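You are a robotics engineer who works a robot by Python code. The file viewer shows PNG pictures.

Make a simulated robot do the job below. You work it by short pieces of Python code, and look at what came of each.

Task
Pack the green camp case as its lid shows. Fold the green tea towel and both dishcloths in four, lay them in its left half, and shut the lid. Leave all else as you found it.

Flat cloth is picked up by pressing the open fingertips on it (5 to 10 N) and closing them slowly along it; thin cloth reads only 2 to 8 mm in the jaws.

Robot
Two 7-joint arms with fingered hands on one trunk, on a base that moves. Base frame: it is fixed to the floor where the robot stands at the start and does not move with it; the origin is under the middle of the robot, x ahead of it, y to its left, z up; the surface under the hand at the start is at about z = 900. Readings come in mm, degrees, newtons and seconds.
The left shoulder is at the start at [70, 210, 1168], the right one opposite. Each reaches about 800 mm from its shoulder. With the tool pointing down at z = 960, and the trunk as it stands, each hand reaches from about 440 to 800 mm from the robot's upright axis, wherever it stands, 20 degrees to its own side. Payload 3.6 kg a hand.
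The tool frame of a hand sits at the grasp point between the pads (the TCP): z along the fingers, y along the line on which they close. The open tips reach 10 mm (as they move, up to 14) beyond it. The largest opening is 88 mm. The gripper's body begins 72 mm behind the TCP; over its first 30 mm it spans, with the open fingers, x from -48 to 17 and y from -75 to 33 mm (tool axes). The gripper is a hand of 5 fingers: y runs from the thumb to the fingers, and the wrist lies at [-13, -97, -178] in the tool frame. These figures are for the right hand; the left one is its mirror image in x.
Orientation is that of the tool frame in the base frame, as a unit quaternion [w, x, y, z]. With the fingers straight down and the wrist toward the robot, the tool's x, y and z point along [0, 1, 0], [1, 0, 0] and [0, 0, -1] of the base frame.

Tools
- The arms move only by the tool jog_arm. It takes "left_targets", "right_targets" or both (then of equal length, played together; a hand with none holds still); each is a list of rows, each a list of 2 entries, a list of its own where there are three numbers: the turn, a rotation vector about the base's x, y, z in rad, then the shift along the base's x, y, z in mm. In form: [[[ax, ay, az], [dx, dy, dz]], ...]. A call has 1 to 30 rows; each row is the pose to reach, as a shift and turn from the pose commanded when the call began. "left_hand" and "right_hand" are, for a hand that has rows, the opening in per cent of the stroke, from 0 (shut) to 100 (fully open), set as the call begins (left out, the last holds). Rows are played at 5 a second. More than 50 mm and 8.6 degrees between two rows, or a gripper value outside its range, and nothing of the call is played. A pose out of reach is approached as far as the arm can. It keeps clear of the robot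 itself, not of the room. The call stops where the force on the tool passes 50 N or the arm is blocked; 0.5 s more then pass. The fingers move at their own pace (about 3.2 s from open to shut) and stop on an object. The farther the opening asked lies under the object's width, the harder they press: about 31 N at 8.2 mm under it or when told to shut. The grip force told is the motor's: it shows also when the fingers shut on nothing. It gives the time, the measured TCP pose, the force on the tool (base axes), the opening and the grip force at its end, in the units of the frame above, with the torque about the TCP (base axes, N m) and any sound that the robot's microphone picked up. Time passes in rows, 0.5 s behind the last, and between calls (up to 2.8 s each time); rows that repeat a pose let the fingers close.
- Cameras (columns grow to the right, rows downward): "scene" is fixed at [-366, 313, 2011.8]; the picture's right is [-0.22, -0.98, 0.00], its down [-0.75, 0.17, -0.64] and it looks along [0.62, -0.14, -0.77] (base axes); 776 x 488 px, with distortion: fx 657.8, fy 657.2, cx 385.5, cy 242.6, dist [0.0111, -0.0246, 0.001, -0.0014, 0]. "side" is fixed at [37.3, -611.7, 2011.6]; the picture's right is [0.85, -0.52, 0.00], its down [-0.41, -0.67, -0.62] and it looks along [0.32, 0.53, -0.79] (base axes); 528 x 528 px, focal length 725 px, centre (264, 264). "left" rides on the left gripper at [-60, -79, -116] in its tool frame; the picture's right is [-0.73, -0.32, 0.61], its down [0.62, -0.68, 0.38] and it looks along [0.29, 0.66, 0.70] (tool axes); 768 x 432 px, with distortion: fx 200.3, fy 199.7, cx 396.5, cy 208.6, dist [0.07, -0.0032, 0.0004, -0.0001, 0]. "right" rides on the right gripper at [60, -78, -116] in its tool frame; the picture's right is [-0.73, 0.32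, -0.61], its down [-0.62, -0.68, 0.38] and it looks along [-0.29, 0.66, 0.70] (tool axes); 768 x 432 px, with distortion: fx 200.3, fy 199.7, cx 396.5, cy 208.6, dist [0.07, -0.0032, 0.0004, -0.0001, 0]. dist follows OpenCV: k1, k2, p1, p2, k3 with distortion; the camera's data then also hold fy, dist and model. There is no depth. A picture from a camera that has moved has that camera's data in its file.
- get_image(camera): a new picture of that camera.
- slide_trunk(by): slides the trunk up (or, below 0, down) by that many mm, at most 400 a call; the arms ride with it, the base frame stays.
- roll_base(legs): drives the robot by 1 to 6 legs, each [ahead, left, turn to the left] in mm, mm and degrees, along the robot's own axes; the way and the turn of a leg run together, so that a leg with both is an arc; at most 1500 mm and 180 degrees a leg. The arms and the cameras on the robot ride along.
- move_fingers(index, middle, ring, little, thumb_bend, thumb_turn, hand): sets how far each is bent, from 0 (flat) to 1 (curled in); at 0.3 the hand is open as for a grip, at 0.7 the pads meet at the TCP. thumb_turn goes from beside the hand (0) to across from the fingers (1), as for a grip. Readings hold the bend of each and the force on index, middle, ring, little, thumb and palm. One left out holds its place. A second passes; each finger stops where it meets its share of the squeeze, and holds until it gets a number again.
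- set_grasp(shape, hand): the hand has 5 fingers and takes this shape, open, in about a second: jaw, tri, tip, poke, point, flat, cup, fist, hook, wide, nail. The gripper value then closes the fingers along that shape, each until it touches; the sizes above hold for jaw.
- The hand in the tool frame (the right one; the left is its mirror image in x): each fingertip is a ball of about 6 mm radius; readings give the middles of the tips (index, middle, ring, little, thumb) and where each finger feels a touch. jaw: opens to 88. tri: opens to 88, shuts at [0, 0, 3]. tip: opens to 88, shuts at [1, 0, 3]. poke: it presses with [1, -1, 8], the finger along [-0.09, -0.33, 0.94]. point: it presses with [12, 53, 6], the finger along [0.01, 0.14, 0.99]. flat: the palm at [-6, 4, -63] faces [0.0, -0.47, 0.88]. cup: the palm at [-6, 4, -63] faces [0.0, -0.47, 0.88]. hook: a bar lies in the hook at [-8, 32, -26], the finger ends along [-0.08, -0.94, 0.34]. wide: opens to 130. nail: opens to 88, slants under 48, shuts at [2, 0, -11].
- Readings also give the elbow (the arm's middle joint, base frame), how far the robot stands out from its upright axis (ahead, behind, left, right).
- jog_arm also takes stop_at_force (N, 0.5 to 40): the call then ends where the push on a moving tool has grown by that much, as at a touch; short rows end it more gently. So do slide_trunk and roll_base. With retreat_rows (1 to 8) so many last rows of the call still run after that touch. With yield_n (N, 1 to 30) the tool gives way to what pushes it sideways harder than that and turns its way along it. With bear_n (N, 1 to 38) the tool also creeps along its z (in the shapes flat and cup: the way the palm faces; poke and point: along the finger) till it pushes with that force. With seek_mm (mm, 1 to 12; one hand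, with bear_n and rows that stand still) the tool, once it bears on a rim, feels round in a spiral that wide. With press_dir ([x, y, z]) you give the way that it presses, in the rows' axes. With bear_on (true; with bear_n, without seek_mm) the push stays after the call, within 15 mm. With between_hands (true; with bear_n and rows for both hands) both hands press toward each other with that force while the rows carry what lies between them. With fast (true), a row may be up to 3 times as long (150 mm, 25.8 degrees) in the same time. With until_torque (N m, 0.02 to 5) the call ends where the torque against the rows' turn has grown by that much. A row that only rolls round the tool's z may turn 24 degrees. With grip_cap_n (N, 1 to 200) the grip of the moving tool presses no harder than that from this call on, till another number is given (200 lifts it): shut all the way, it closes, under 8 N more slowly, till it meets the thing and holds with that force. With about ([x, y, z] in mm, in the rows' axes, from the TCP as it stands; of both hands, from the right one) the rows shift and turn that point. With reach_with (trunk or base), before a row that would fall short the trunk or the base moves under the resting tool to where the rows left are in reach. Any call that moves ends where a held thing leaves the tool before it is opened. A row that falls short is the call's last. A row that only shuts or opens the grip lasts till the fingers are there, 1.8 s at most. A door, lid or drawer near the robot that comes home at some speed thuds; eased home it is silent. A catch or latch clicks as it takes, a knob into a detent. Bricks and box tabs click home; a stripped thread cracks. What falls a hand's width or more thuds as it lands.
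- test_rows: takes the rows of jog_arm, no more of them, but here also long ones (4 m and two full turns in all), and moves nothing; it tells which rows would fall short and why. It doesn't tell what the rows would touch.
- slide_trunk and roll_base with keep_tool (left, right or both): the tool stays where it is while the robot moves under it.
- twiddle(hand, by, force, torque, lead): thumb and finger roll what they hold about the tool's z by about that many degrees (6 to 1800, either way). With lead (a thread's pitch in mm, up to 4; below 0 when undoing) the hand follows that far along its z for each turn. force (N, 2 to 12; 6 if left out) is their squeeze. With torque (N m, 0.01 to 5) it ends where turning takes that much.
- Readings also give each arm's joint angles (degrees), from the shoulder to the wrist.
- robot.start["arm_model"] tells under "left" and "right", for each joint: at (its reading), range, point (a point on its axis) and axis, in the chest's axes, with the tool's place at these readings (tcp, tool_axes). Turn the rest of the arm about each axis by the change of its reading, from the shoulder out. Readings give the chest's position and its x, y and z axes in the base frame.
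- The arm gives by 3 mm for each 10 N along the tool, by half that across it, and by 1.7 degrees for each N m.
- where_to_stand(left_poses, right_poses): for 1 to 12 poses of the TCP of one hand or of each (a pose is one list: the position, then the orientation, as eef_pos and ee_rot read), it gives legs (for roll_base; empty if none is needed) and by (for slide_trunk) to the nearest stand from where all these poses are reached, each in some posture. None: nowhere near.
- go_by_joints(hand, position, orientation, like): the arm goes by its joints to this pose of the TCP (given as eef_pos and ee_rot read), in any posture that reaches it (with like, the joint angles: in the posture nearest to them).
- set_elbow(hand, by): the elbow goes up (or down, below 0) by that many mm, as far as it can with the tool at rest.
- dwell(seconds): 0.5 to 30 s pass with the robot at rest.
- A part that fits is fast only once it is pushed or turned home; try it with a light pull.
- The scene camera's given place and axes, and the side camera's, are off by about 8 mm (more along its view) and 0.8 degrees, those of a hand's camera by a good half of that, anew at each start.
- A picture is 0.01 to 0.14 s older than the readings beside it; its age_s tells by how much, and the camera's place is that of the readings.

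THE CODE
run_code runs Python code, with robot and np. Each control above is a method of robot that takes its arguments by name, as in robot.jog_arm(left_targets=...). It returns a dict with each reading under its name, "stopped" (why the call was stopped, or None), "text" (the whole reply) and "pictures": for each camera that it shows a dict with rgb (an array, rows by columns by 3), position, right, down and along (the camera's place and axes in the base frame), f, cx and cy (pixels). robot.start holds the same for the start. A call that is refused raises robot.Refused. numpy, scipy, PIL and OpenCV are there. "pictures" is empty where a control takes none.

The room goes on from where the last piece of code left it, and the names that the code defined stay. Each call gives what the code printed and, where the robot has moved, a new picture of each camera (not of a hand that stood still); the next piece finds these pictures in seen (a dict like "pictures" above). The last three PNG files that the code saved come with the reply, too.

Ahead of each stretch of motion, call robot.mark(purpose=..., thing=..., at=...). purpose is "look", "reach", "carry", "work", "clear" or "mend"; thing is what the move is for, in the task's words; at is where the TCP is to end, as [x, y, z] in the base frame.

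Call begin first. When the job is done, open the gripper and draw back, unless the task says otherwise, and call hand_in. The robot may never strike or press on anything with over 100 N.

Request:
begin()

```text
The code runs in /workdir/runs/start0.
time: 0.0
left_eef_pos: [371.7, 381.5, 1066.7]
left_ee_rot: [0.0, 0.707, 0.707, 0.0]
left_force: [0.0, 0.0, 0.0]
left_ft_torque: [0.0, 0.0, 0.0]
left_opening: 87.8
left_gripper_force: 0.1
left_shape: jaw
left_bend: [0.3, 0.3, 0.3, 0.3, 0.3, 0.97]
left_finger forces: [0.0, 0.0, 0.0, 0.1, 0.0, 0.0]
left_fingertips: [[-5.6, 48.6, 2.0], [9.1, 50.0, 2.9], [22.4, 49.6, -0.6], [36.1, 47.6, -16.1], [0.3, -49.2, 1.1]]
left_joint angles: [48.0, 115.6, -41.1, 134.9, 89.3, -52.3, 33.3]
left_elbow: [-1.0, 495.0, 1262.0]
right_eef_pos: [487.7, -65.3, 1095.2]
right_ee_rot: [0.0, 0.707, 0.707, 0.0]
right_force: [0.0, 0.0, 0.0]
right_ft_torque: [0.0, 0.0, 0.0]
right_opening: 87.8
right_gripper_force: 0.1
right_shape: jaw
right_bend: [0.3, 0.3, 0.3, 0.3, 0.3, 0.97]
right_finger forces: [0.0, 0.0, 0.0, 0.1, 0.0, 0.0]
right_fingertips: [[5.7, 49.1, 2.4], [-8.3, 50.1, 3.1], [-23.1, 50.3, 0.1], [-36.3, 48.3, -15.4], [-0.5, -50.0, 0.9]]
right_joint angles: [142.9, 24.2, -129.3, 117.5, 88.6, -54.6, 88.7]
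right_elbow: [259.0, -316.0, 1388.0]
trunk travel left (down, up): [-704.0, 236.0]
robot x, y, heading: [-1.9, 0.7, -0.0]
stands out: [550.0, 270.0, 570.0, 390.0]
chest position: [2.0, 1.3, 1168.3]
chest axes: [[1.0, 0.0, -0.0017], [0.0, 1.0, -0.0011], [0.0017, 0.0011, 1.0]]
at 0 s; pictures: scene, right, left, side
```

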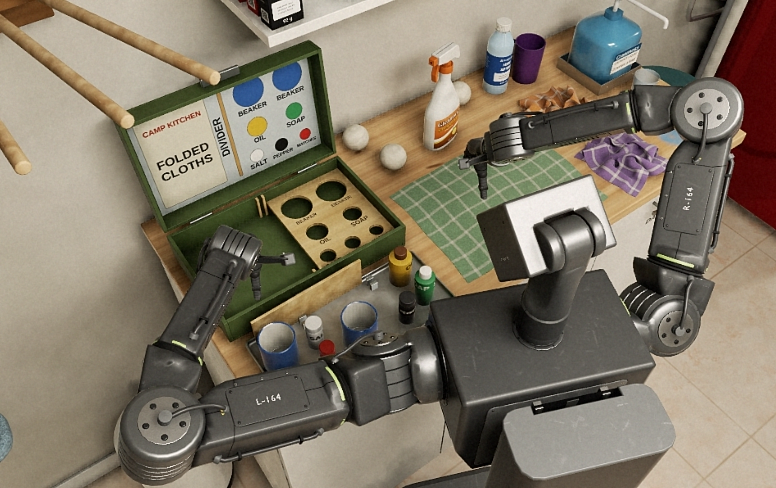

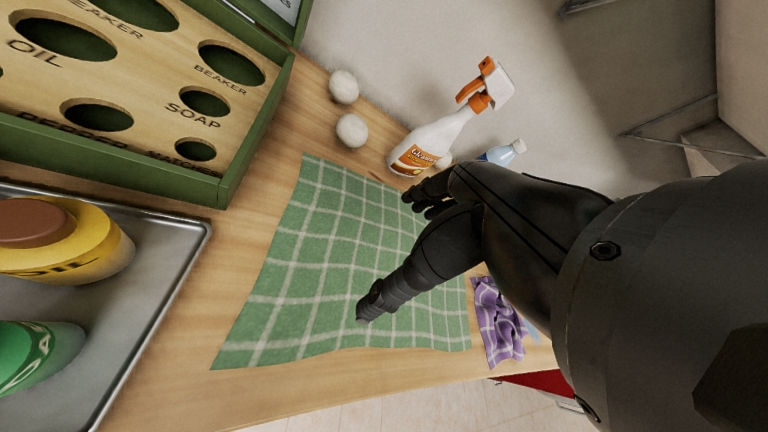

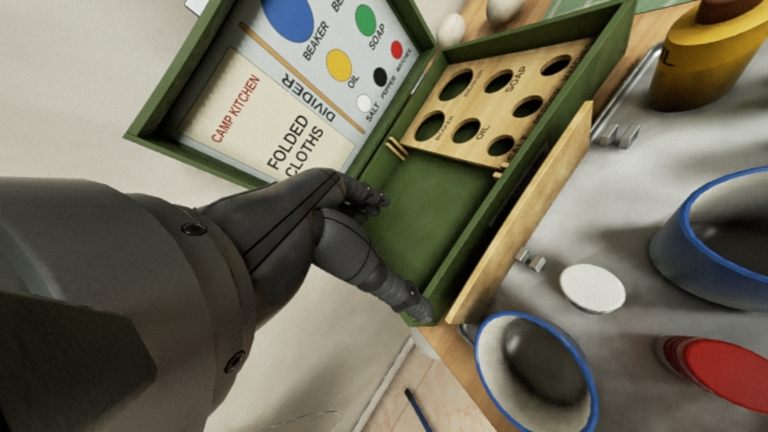

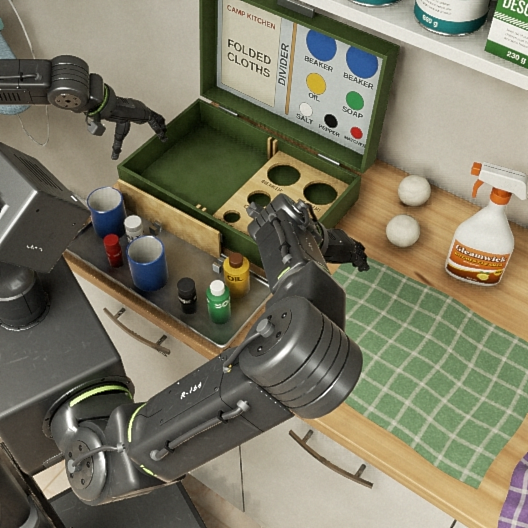

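```python
import numpy as np, cv2
from PIL import Image
st=robot.start
print(st.keys())
for k,v in st['pictures'].items():
    print(k,{a:(b if a!='rgb' else b.shape) for a,b in v.items()})
print(st['arm_model'])
def crop(img,box,s,name):
    x0,y0,x1,y1=box
    im=Image.fromarray(img[y0:y1,x0:x1]).resize(((x1-x0)*s,(y1-y0)*s),Image.BICUBIC)
    im.save(name)
P=st['pictures']
crop(P['scene']['rgb'],(100,20,460,400),3,'a.png')
crop(P['scene']['rgb'],(380,0,776,320),3,'b.png')
crop(P['side']['rgb'],(50,80,380,360),4,'c.png')
```

```text
dict_keys(['stopped', 'text', 'time', 'left_eef_pos', 'left_ee_rot', 'left_force', 'left_ft_torque', 'left_opening', 'left_gripper_force', 'left_shape', 'left_bend', 'left_finger forces', 'left_fingertips', 'left_joint angles', 'left_elbow', 'right_eef_pos', 'right_ee_rot', 'right_force', 'right_ft_torque', 'right_opening', 'right_gripper_force', 'right_shape', 'right_bend', 'right_finger forces', 'right_fingertips', 'right_joint angles', 'right_elbow', 'trunk travel left (down, up)', 'robot x, y, heading', 'stands out', 'chest position', 'chest axes', 'pictures', 'arm_model'])
scene {'position': array([-366. ,  313. , 2011.8]), 'right': array([-0.2161, -0.9764,  0.    ]), 'down': array([-0.751 ,  0.1662, -0.639 ]), 'along': array([ 0.6239, -0.1381, -0.7692]), 'f': 657.8, 'cx': 385.5, 'cy': 242.6, 'fy': 657.2, 'dist': array([ 0.0111, -0.0246,  0.001 , -0.0014,  0.    ]), 'model': 'radial', 'age_s': 0.03, 'rgb': (488, 776, 3)}
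right {'position': array([ 409.6,   -4.7, 1212.7]), 'right': array([ 0.3232, -0.7262,  0.6067]), 'down': array([-0.6816, -0.6234, -0.3831]), 'along': array([ 0.6565, -0.2897, -0.6965]), 'f': 200.3, 'cx': 396.5, 'cy': 208.6, 'fy': 199.7, 'dist': array([ 0.07  , -0.0032,  0.0004, -0.0001,  0.    ]), 'model': 'radial', 'age_s': 0.047, 'rgb': (432, 768, 3)}
left {'position': array([ 292.7,  321.8, 1183.5]), 'right': array([-0.323 , -0.7263, -0.6068]), 'down': array([-0.681 ,  0.6236, -0.3839]), 'along': array([ 0.6572,  0.2893, -0.6961]), 'f': 200.3, 'cx': 396.5, 'cy': 208.6, 'fy': 199.7, 'dist': array([ 0.07  , -0.0032,  0.0004, -0.0001,  0.    ]), 'model': 'radial', 'age_s': 0.036, 'rgb': (432, 768, 3)}
side {'position': array([  37.3, -611.7, 2011.6]), 'right': array([ 0.8526, -0.5226,  0.    ]), 'down': array([-0.4114, -0.6713, -0.6165]), 'along': array([ 0.3222,  0.5256, -0.7874]), 'f': 725.3, 'cx': 264.0, 'cy': 264.0, 'age_s': 0.031, 'rgb': (528, 528, 3)}
{'left': {'at': [47.99, 115.64, -41.1, 134.89, 89.33, -52.3, 33.28], 'range': [[-66.0, 170.0], [-23.0, 147.0], [-147.0, 147.0], [2.0, 144.0], [-164.0, 164.0], [-81.0, 81.0], [-172.0, 172.0]], 'point': [[68.0, 141.1, 0.4], [68.0, 209.0, 0.5], [38.4, 291.9, 27.2], [-3.3, 493.7, 94.3], [93.0, 477.6, 95.5], [270.5, 391.6, 78.1], [303.8, 391.6, 34.3]], 'axis': [[0.0, -1.0, -0.0011], [0.668, -0.0008, 0.7442], [0.322, -0.9012, -0.29], [0.0665, 0.3271, -0.9426], [-0.8963, 0.4347, 0.0876], [-0.4376, -0.8352, -0.3331], [-0.6048, -0.0007, 0.7964]], 'slides': [False, False, False, False, False, False, False], 'tcp': [368.1, 379.1, -99.3], 'tool_axes': [[0.0008, 1.0, 0.0015], [1.0, -0.0008, 0.0038], [0.0038, 0.0015, -1.0]]}, 'right': {'at': [142.9, 24.2, -129.33, 117.47, 88.56, -54.58, 88.7], 'range': [[-66.0, 170.0], [-23.0, 147.0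], [-147.0, 147.0], [2.0, 144.0], [-164.0, 164.0], [-81.0, 81.0], [-172.0, 172.0]], 'point': [[68.0, -143.7, 0.1], [68.0, -211.6, 0.0], [118.5, -249.4, 67.0], [256.7, -317.0, 219.6], [314.3, -242.2, 194.9], [386.6, -80.7, 106.0], [419.8, -80.6, 62.2]], 'axis': [[0.0, -1.0, -0.0011], [0.7986, 0.0007, -0.6019], [0.549, -0.4107, 0.728], [-0.4614, 0.5773, 0.6737], [0.3652, 0.8156, -0.4488], [0.7967, -0.0245, 0.6039], [0.6041, 0.0015, -0.7969]], 'slides': [False, False, False, False, False, False, False], 'tcp': [484.0, -67.7, -71.5], 'tool_axes': [[0.0005, 1.0, 0.0023], [1.0, -0.0005, 0.0028], [0.0028, 0.0023, -1.0]]}}
at 0 s; pictures: a.png, b.png, c.png
```

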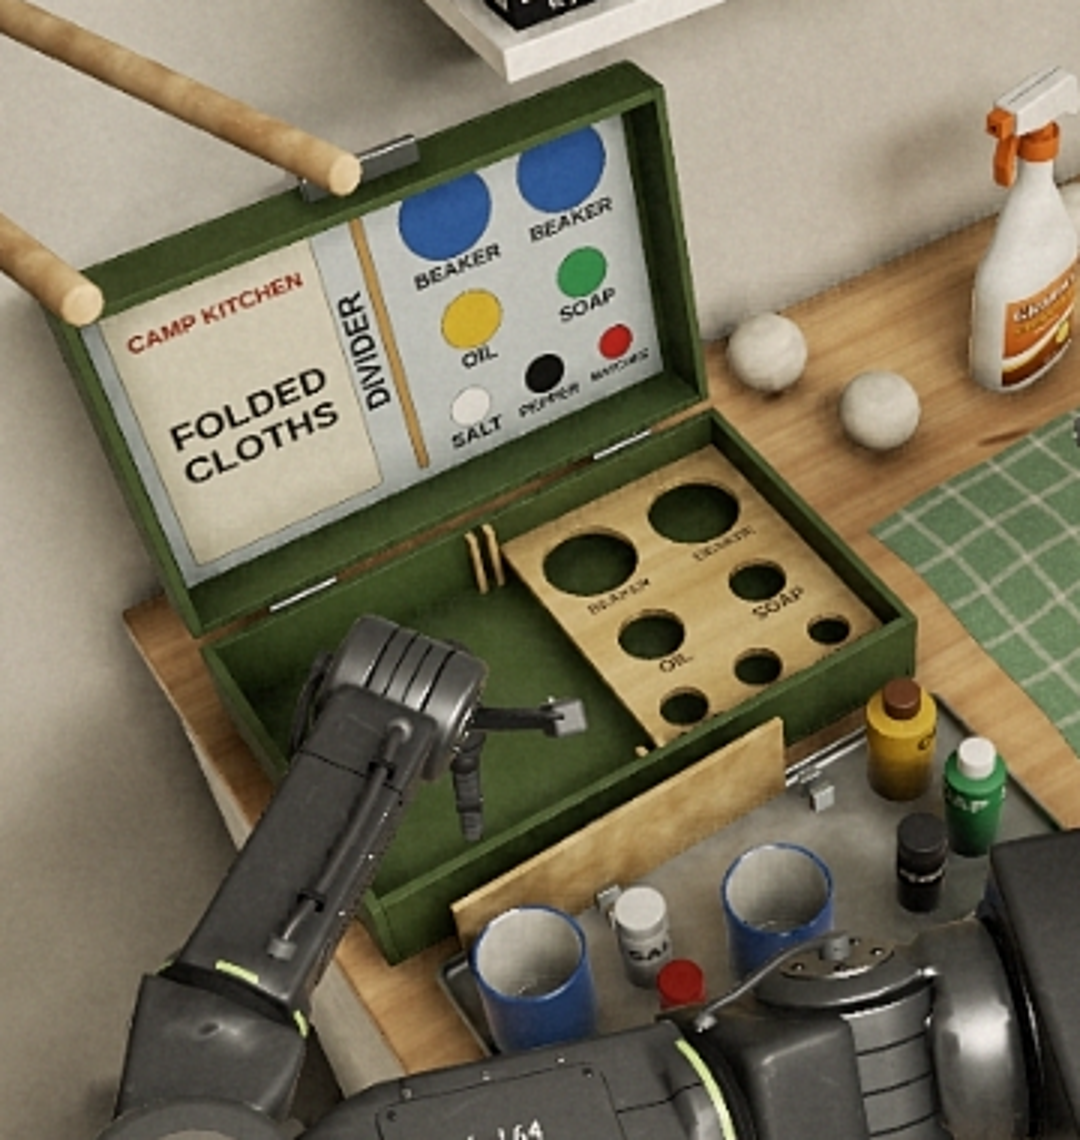

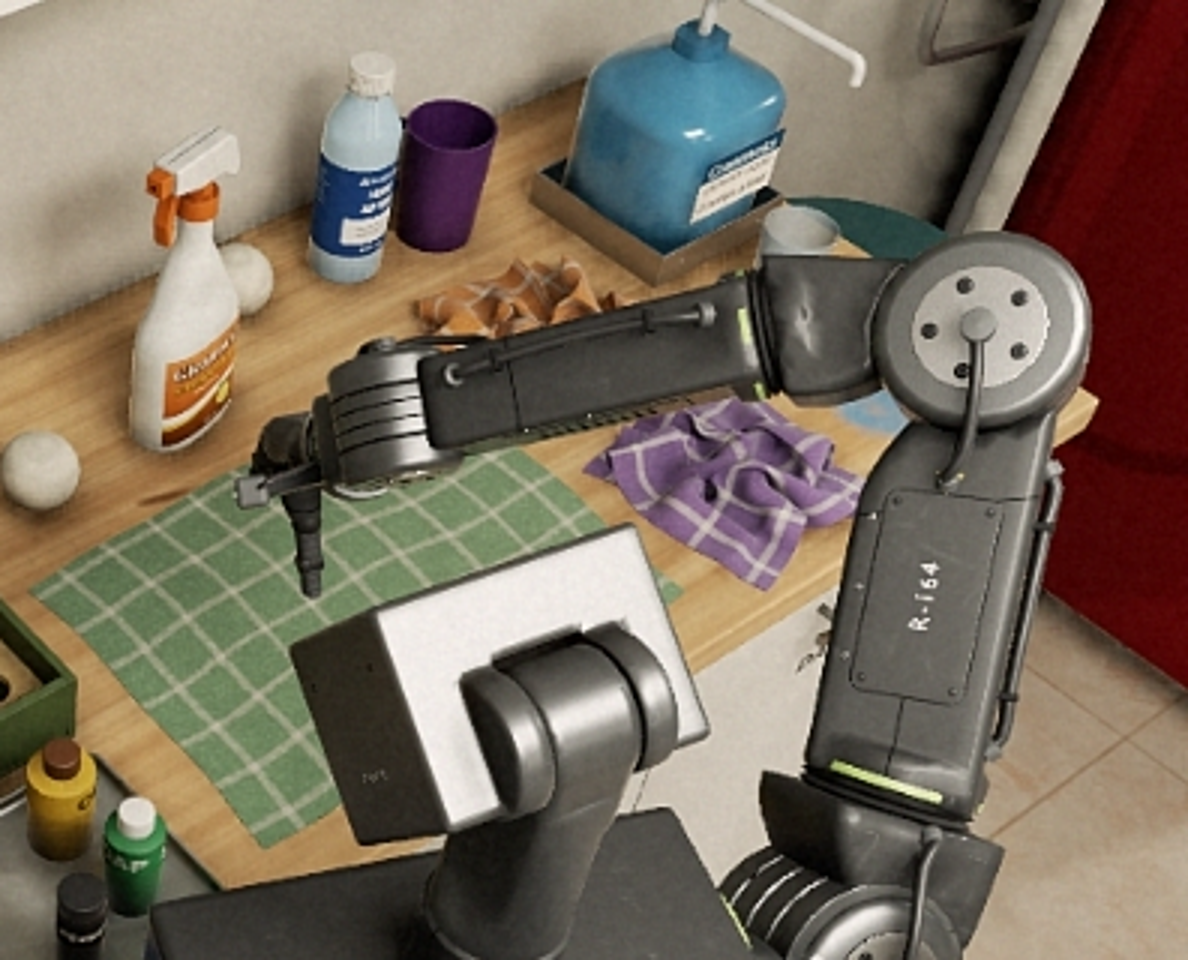

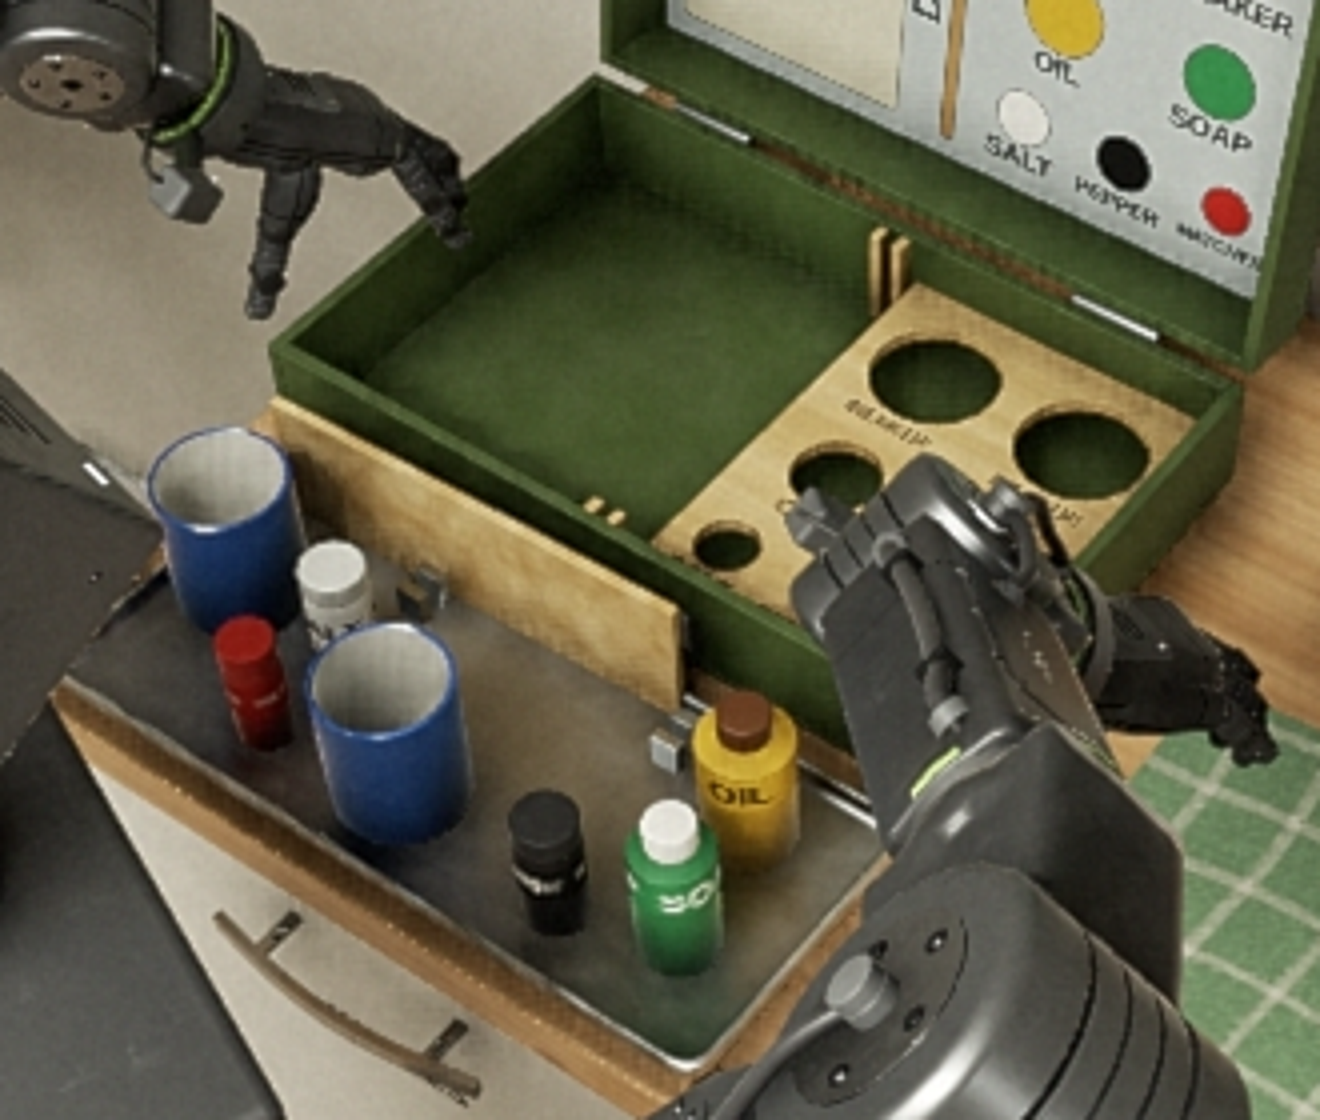

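```python
crop(P['left']['rgb'],(380,0,768,432),3,'a.png')
crop(P['right']['rgb'],(0,0,420,432),3,'b.png')
crop(P['side']['rgb'],(180,0,528,300),4,'c.png')
```

```text
at 0 s; pictures: a.png, b.png, c.png
```

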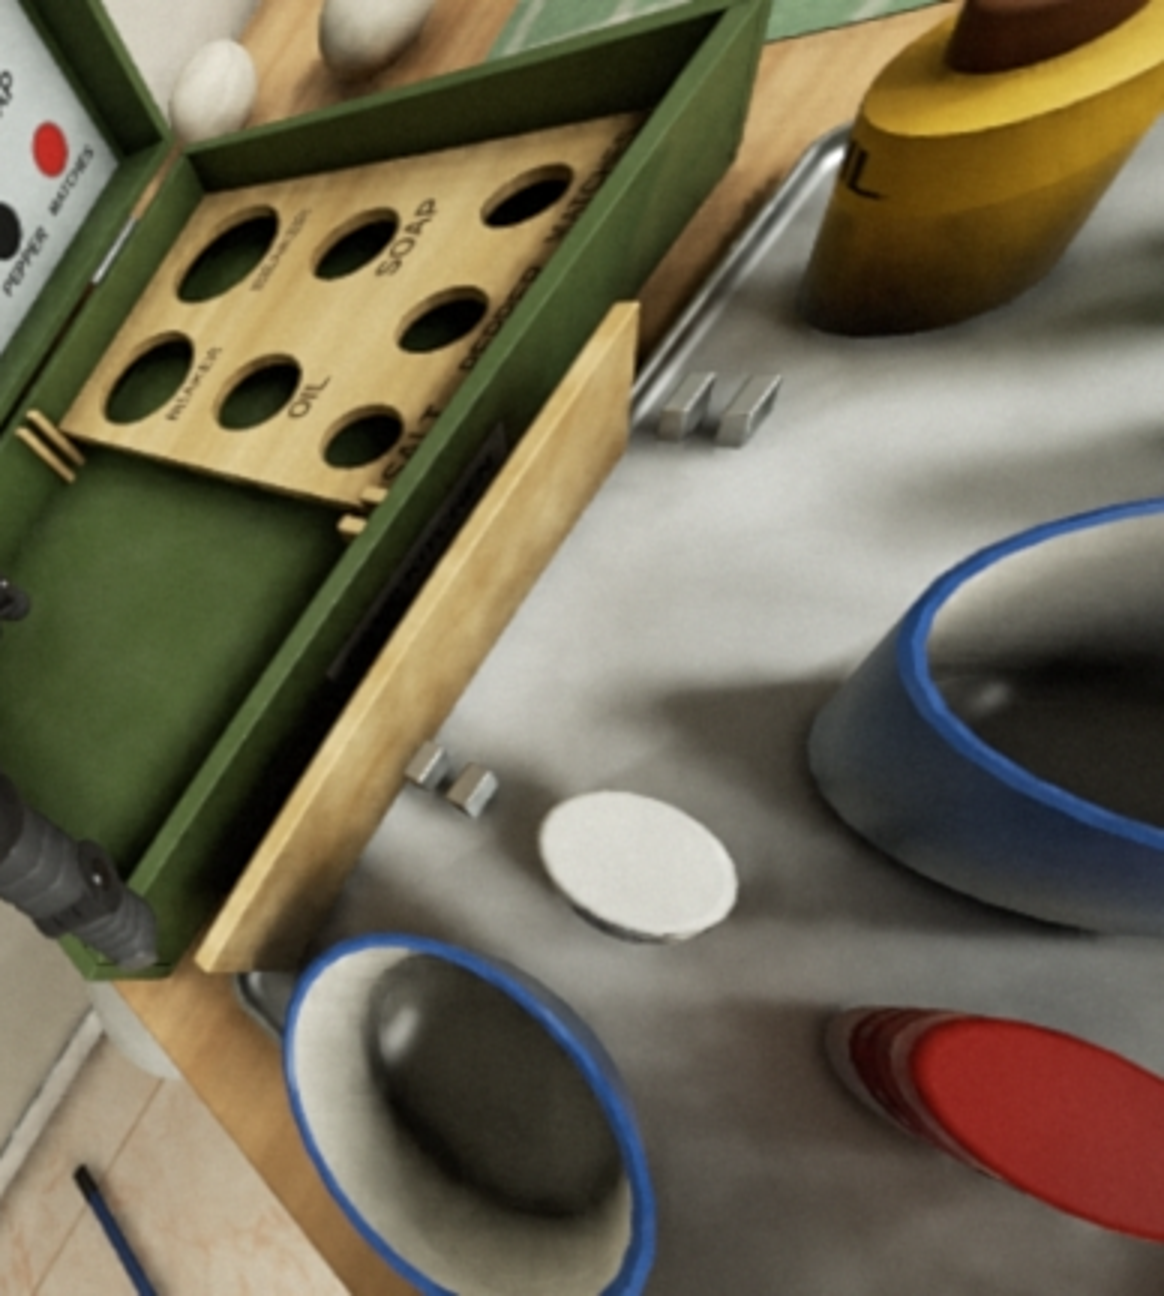

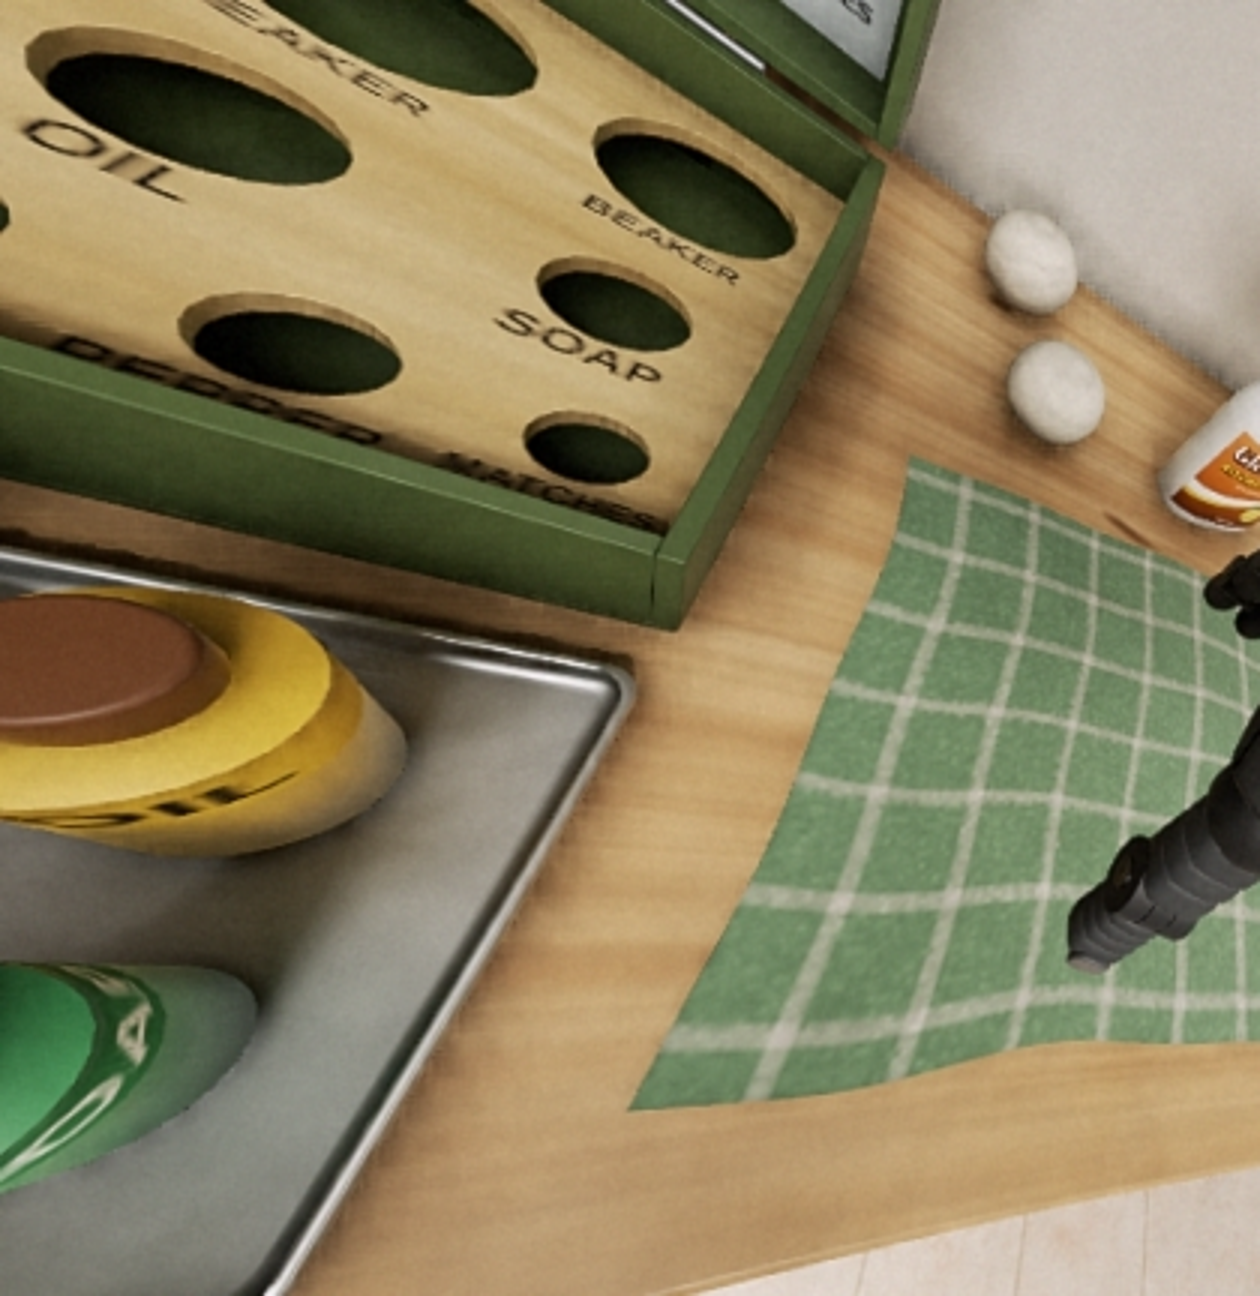

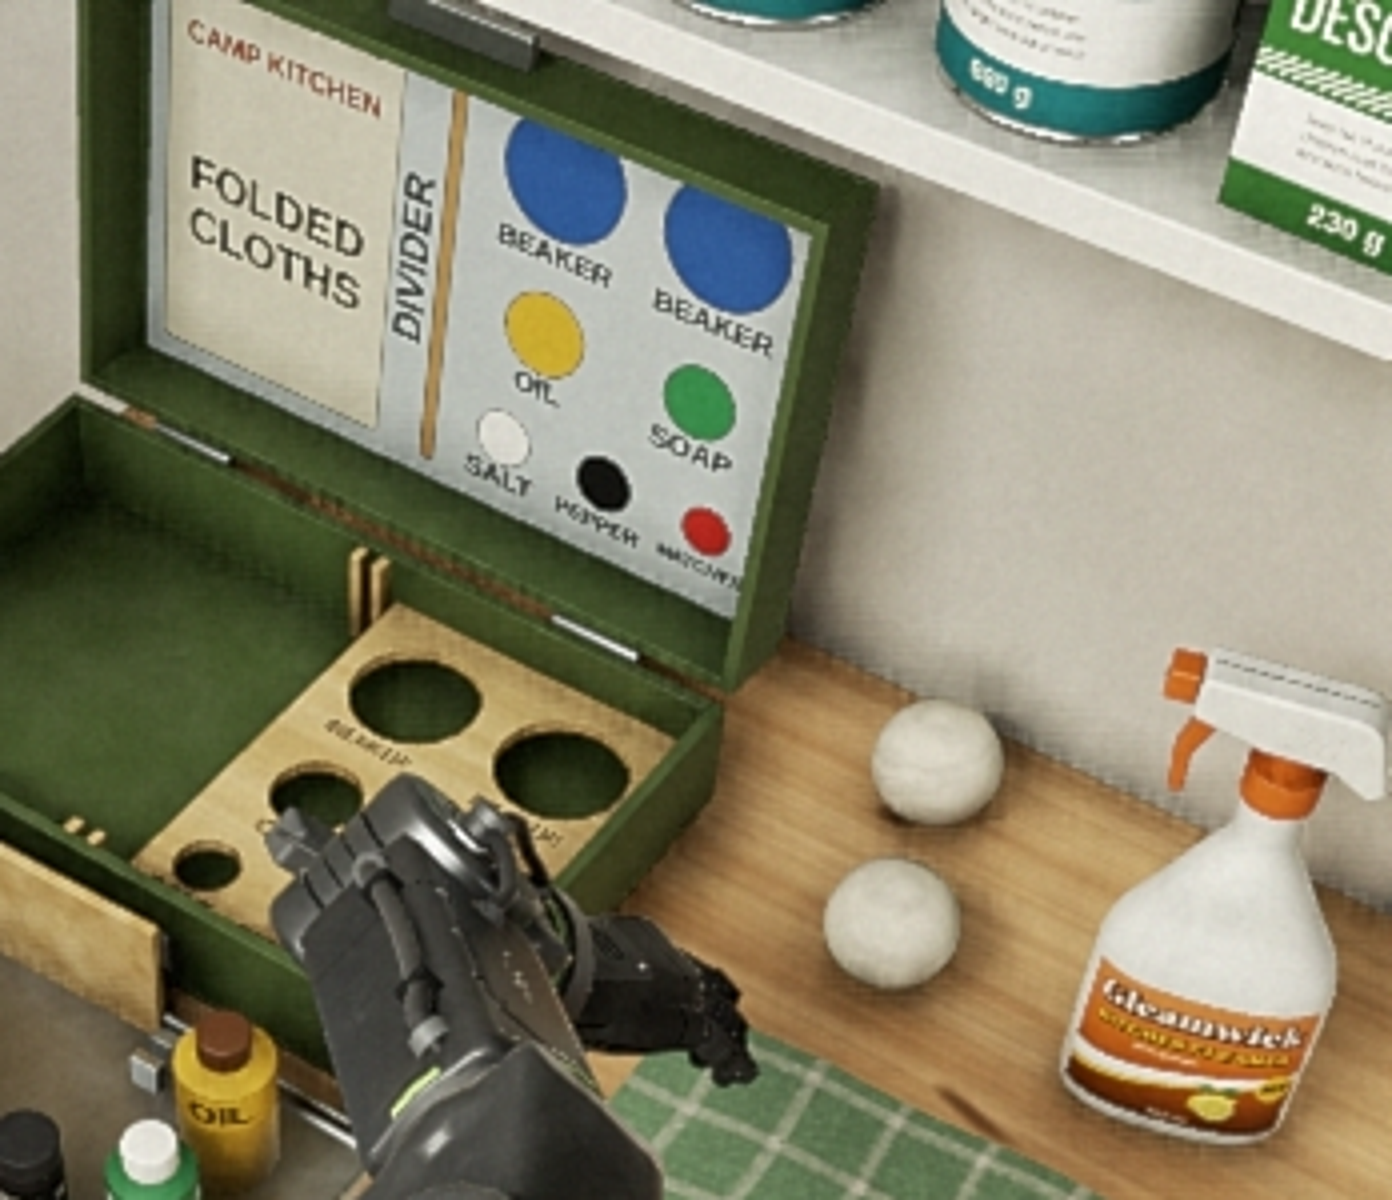

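```python
from scipy.spatial.transform import Rotation as Rot
from scipy.optimize import least_squares
from PIL import ImageDraw
np.set_printoptions(precision=1,suppress=True,linewidth=160)
def camR(c):
    R=np.array([c['right'],c['down'],c['along']],float)
    u,_,vt=np.linalg.svd(R); return u@vt
def Kd(c):
    K=np.array([[c['f'],0,c['cx']],[0,c.get('fy',c['f']),c['cy']],[0,0,1.]])
    return K,np.array(c.get('dist',np.zeros(5)),float)
def proj(c,X):
    X=np.atleast_2d(np.array(X,float)); R=camR(c); K,d=Kd(c)
    Y=(X-np.array(c['position']))@R.T
    x=Y[:,0]/Y[:,2]; y=Y[:,1]/Y[:,2]; r2=x*x+y*y
    f=1+d[0]*r2+d[1]*r2**2+d[4]*r2**3
    xd=x*f+2*d[2]*x*y+d[3]*(r2+2*x*x); yd=y*f+d[2]*(r2+2*y*y)+2*d[3]*x*y
    return np.stack([K[0,0]*xd+K[0,2],K[1,1]*yd+K[1,2]],1)
def ray(c,uv):
    K,d=Kd(c); uv=np.atleast_2d(np.array(uv,float))
    n=cv2.undistortPointsIter(uv.reshape(-1,1,2),K,d,None,None,(cv2.TERM_CRITERIA_COUNT|cv2.TERM_CRITERIA_EPS,100,1e-9)).reshape(-1,2)
    v=np.c_[n,np.ones(len(n))]@camR(c); return v/np.linalg.norm(v,axis=1,keepdims=True)
def onz(c,uv,z):
    v=ray(c,uv); p=np.array(c['position'],float)
    return p+v*((z-p[2])/v[:,2])[:,None]
def tri(obs):
    A=np.zeros((3,3));b=np.zeros(3)
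    for c,uv in obs:
        v=ray(c,uv)[0]; M=np.eye(3)-np.outer(v,v); A+=M; b+=M@np.array(c['position'])
    X=np.linalg.solve(A,b)
    return X,[round(float(np.linalg.norm(proj(c,X)[0]-np.array(uv))),1) for c,uv in obs]
def zoom(c,box,s,name,pts=None,step=10,gamma=1.0,lines=None):
    img=c['rgb'] if isinstance(c,dict) else c
    x0,y0,x1,y1=box
    a=img[y0:y1,x0:x1]
    if gamma!=1: a=(255*(a/255.)**gamma).astype(np.uint8)
    im=Image.fromarray(a).resize(((x1-x0)*s,(y1-y0)*s),Image.BICUBIC)
    d=ImageDraw.Draw(im)
    f=lambda u,v:((u-x0+.5)*s-.5,(v-y0+.5)*s-.5)
    if step:
        for u in range(-(-x0//step)*step,x1,step):
            X=f(u,0)[0]; d.line([X,0,X,8],fill=(255,255,0)); d.text((X+2,8),str(u),fill=(255,255,0))
        for v in range(-(-y0//step)*step,y1,step):
            Y=f(0,v)[1]; d.line([0,Y,8,Y],fill=(255,255,0)); d.text((10,Y-5),str(v),fill=(255,255,0))
        for u in range(-(-x0//step)*step,x1,step):
            for v in range(-(-y0//step)*step,y1,step):
                X,Y=f(u,v); d.ellipse([X-1,Y-1,X+1,Y+1],fill=(0,255,255))
    if pts is not None:
        for u,v in pts:
            X,Y=f(u,v); d.ellipse([X-2,Y-2,X+2,Y+2],fill=(255,0,255))
    if lines is not None:
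        for L in lines:
            d.line([f(u,v) for u,v in L],fill=(255,0,255))
    im.save(name)
P0=P
zoom(P['scene'],(150,140,330,360),6,'a.png',gamma=.8)
zoom(P['scene'],(280,140,460,360),6,'b.png',gamma=.8)
zoom(P['side'],(70,85,290,350),5,'c.png',gamma=.8)
```

```text
at 0 s; pictures: a.png, b.png, c.png
```

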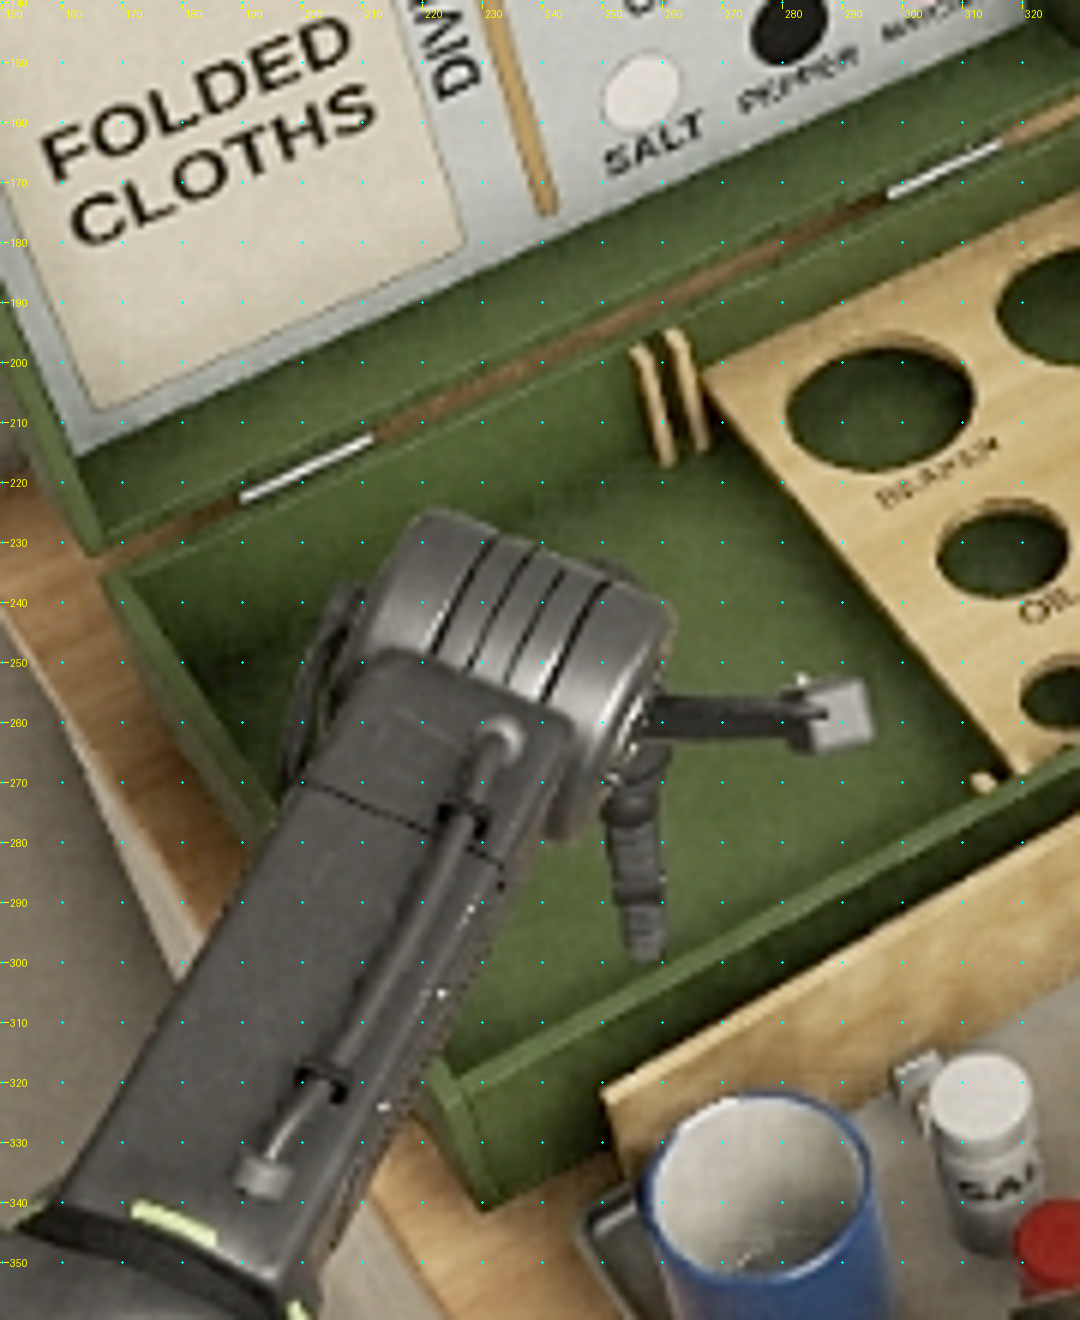

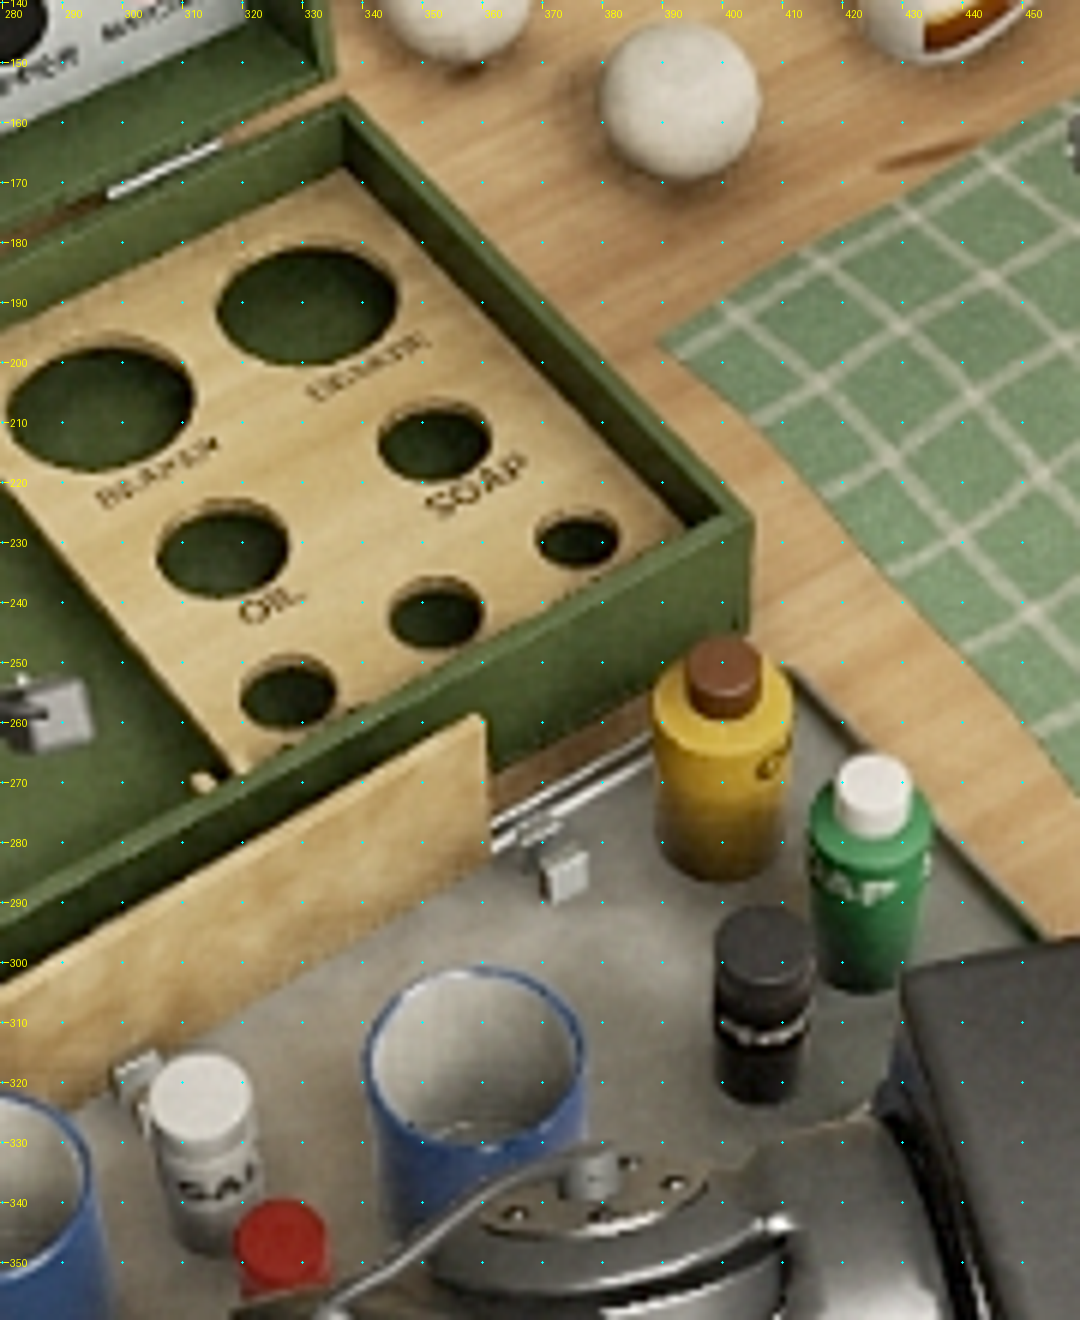

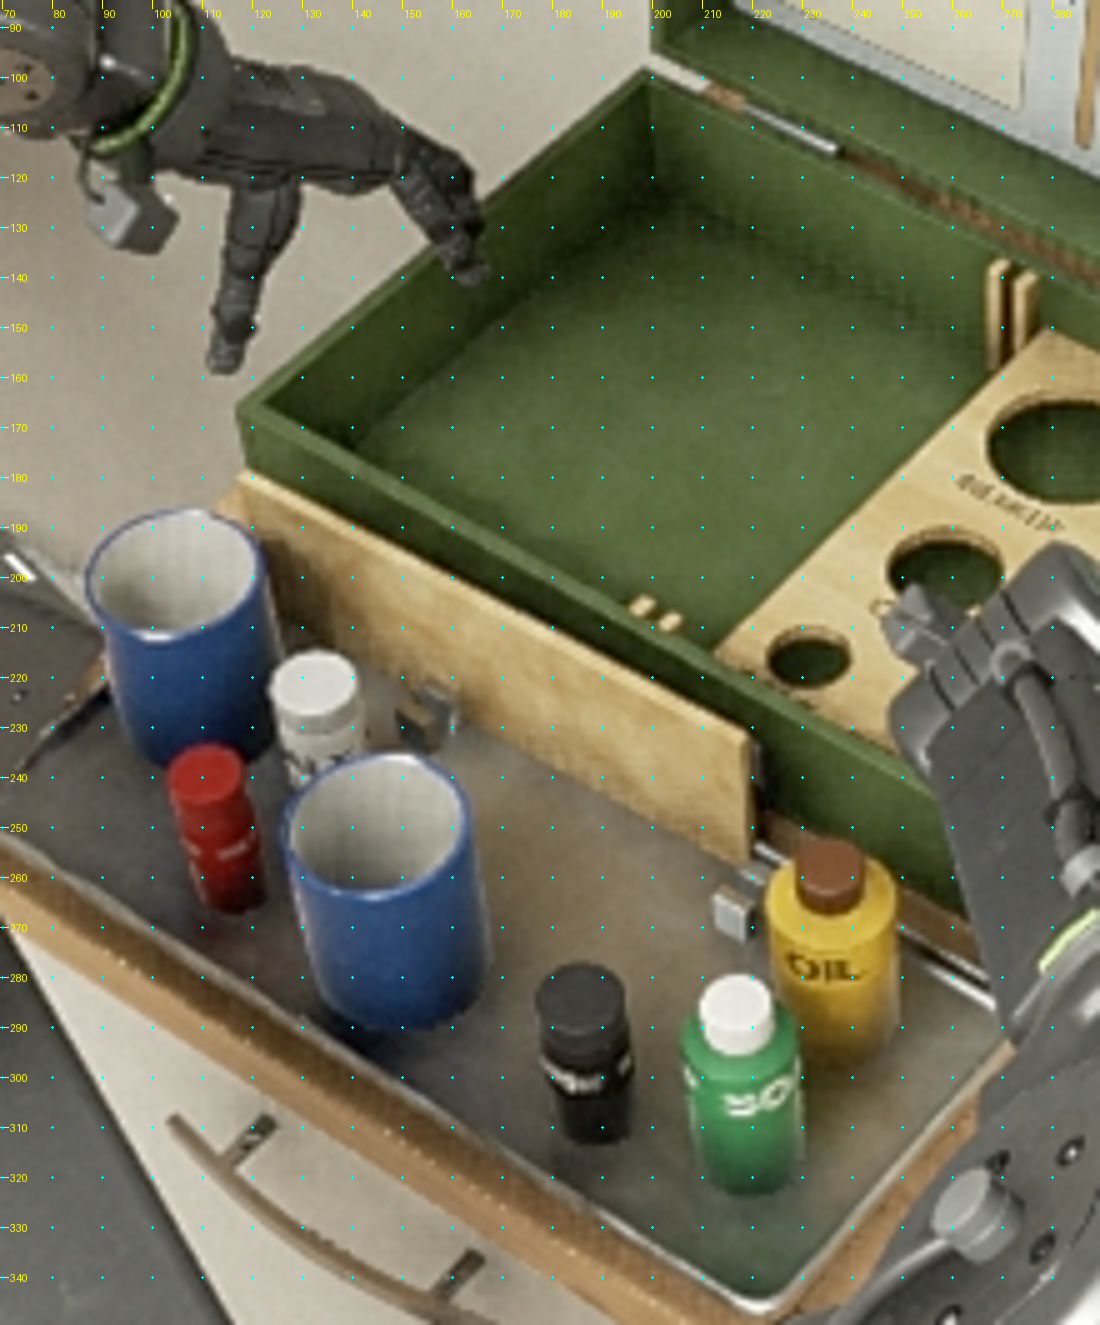

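```python
zoom(P['left'],(380,0,660,200),5,'a.png',gamma=.8)
zoom(P['left'],(380,190,700,432),4,'b.png',gamma=.8)
zoom(P['right'],(0,0,380,240),4,'c.png',gamma=.8,step=20)
```

```text
at 0 s; pictures: a.png, b.png, c.png
```

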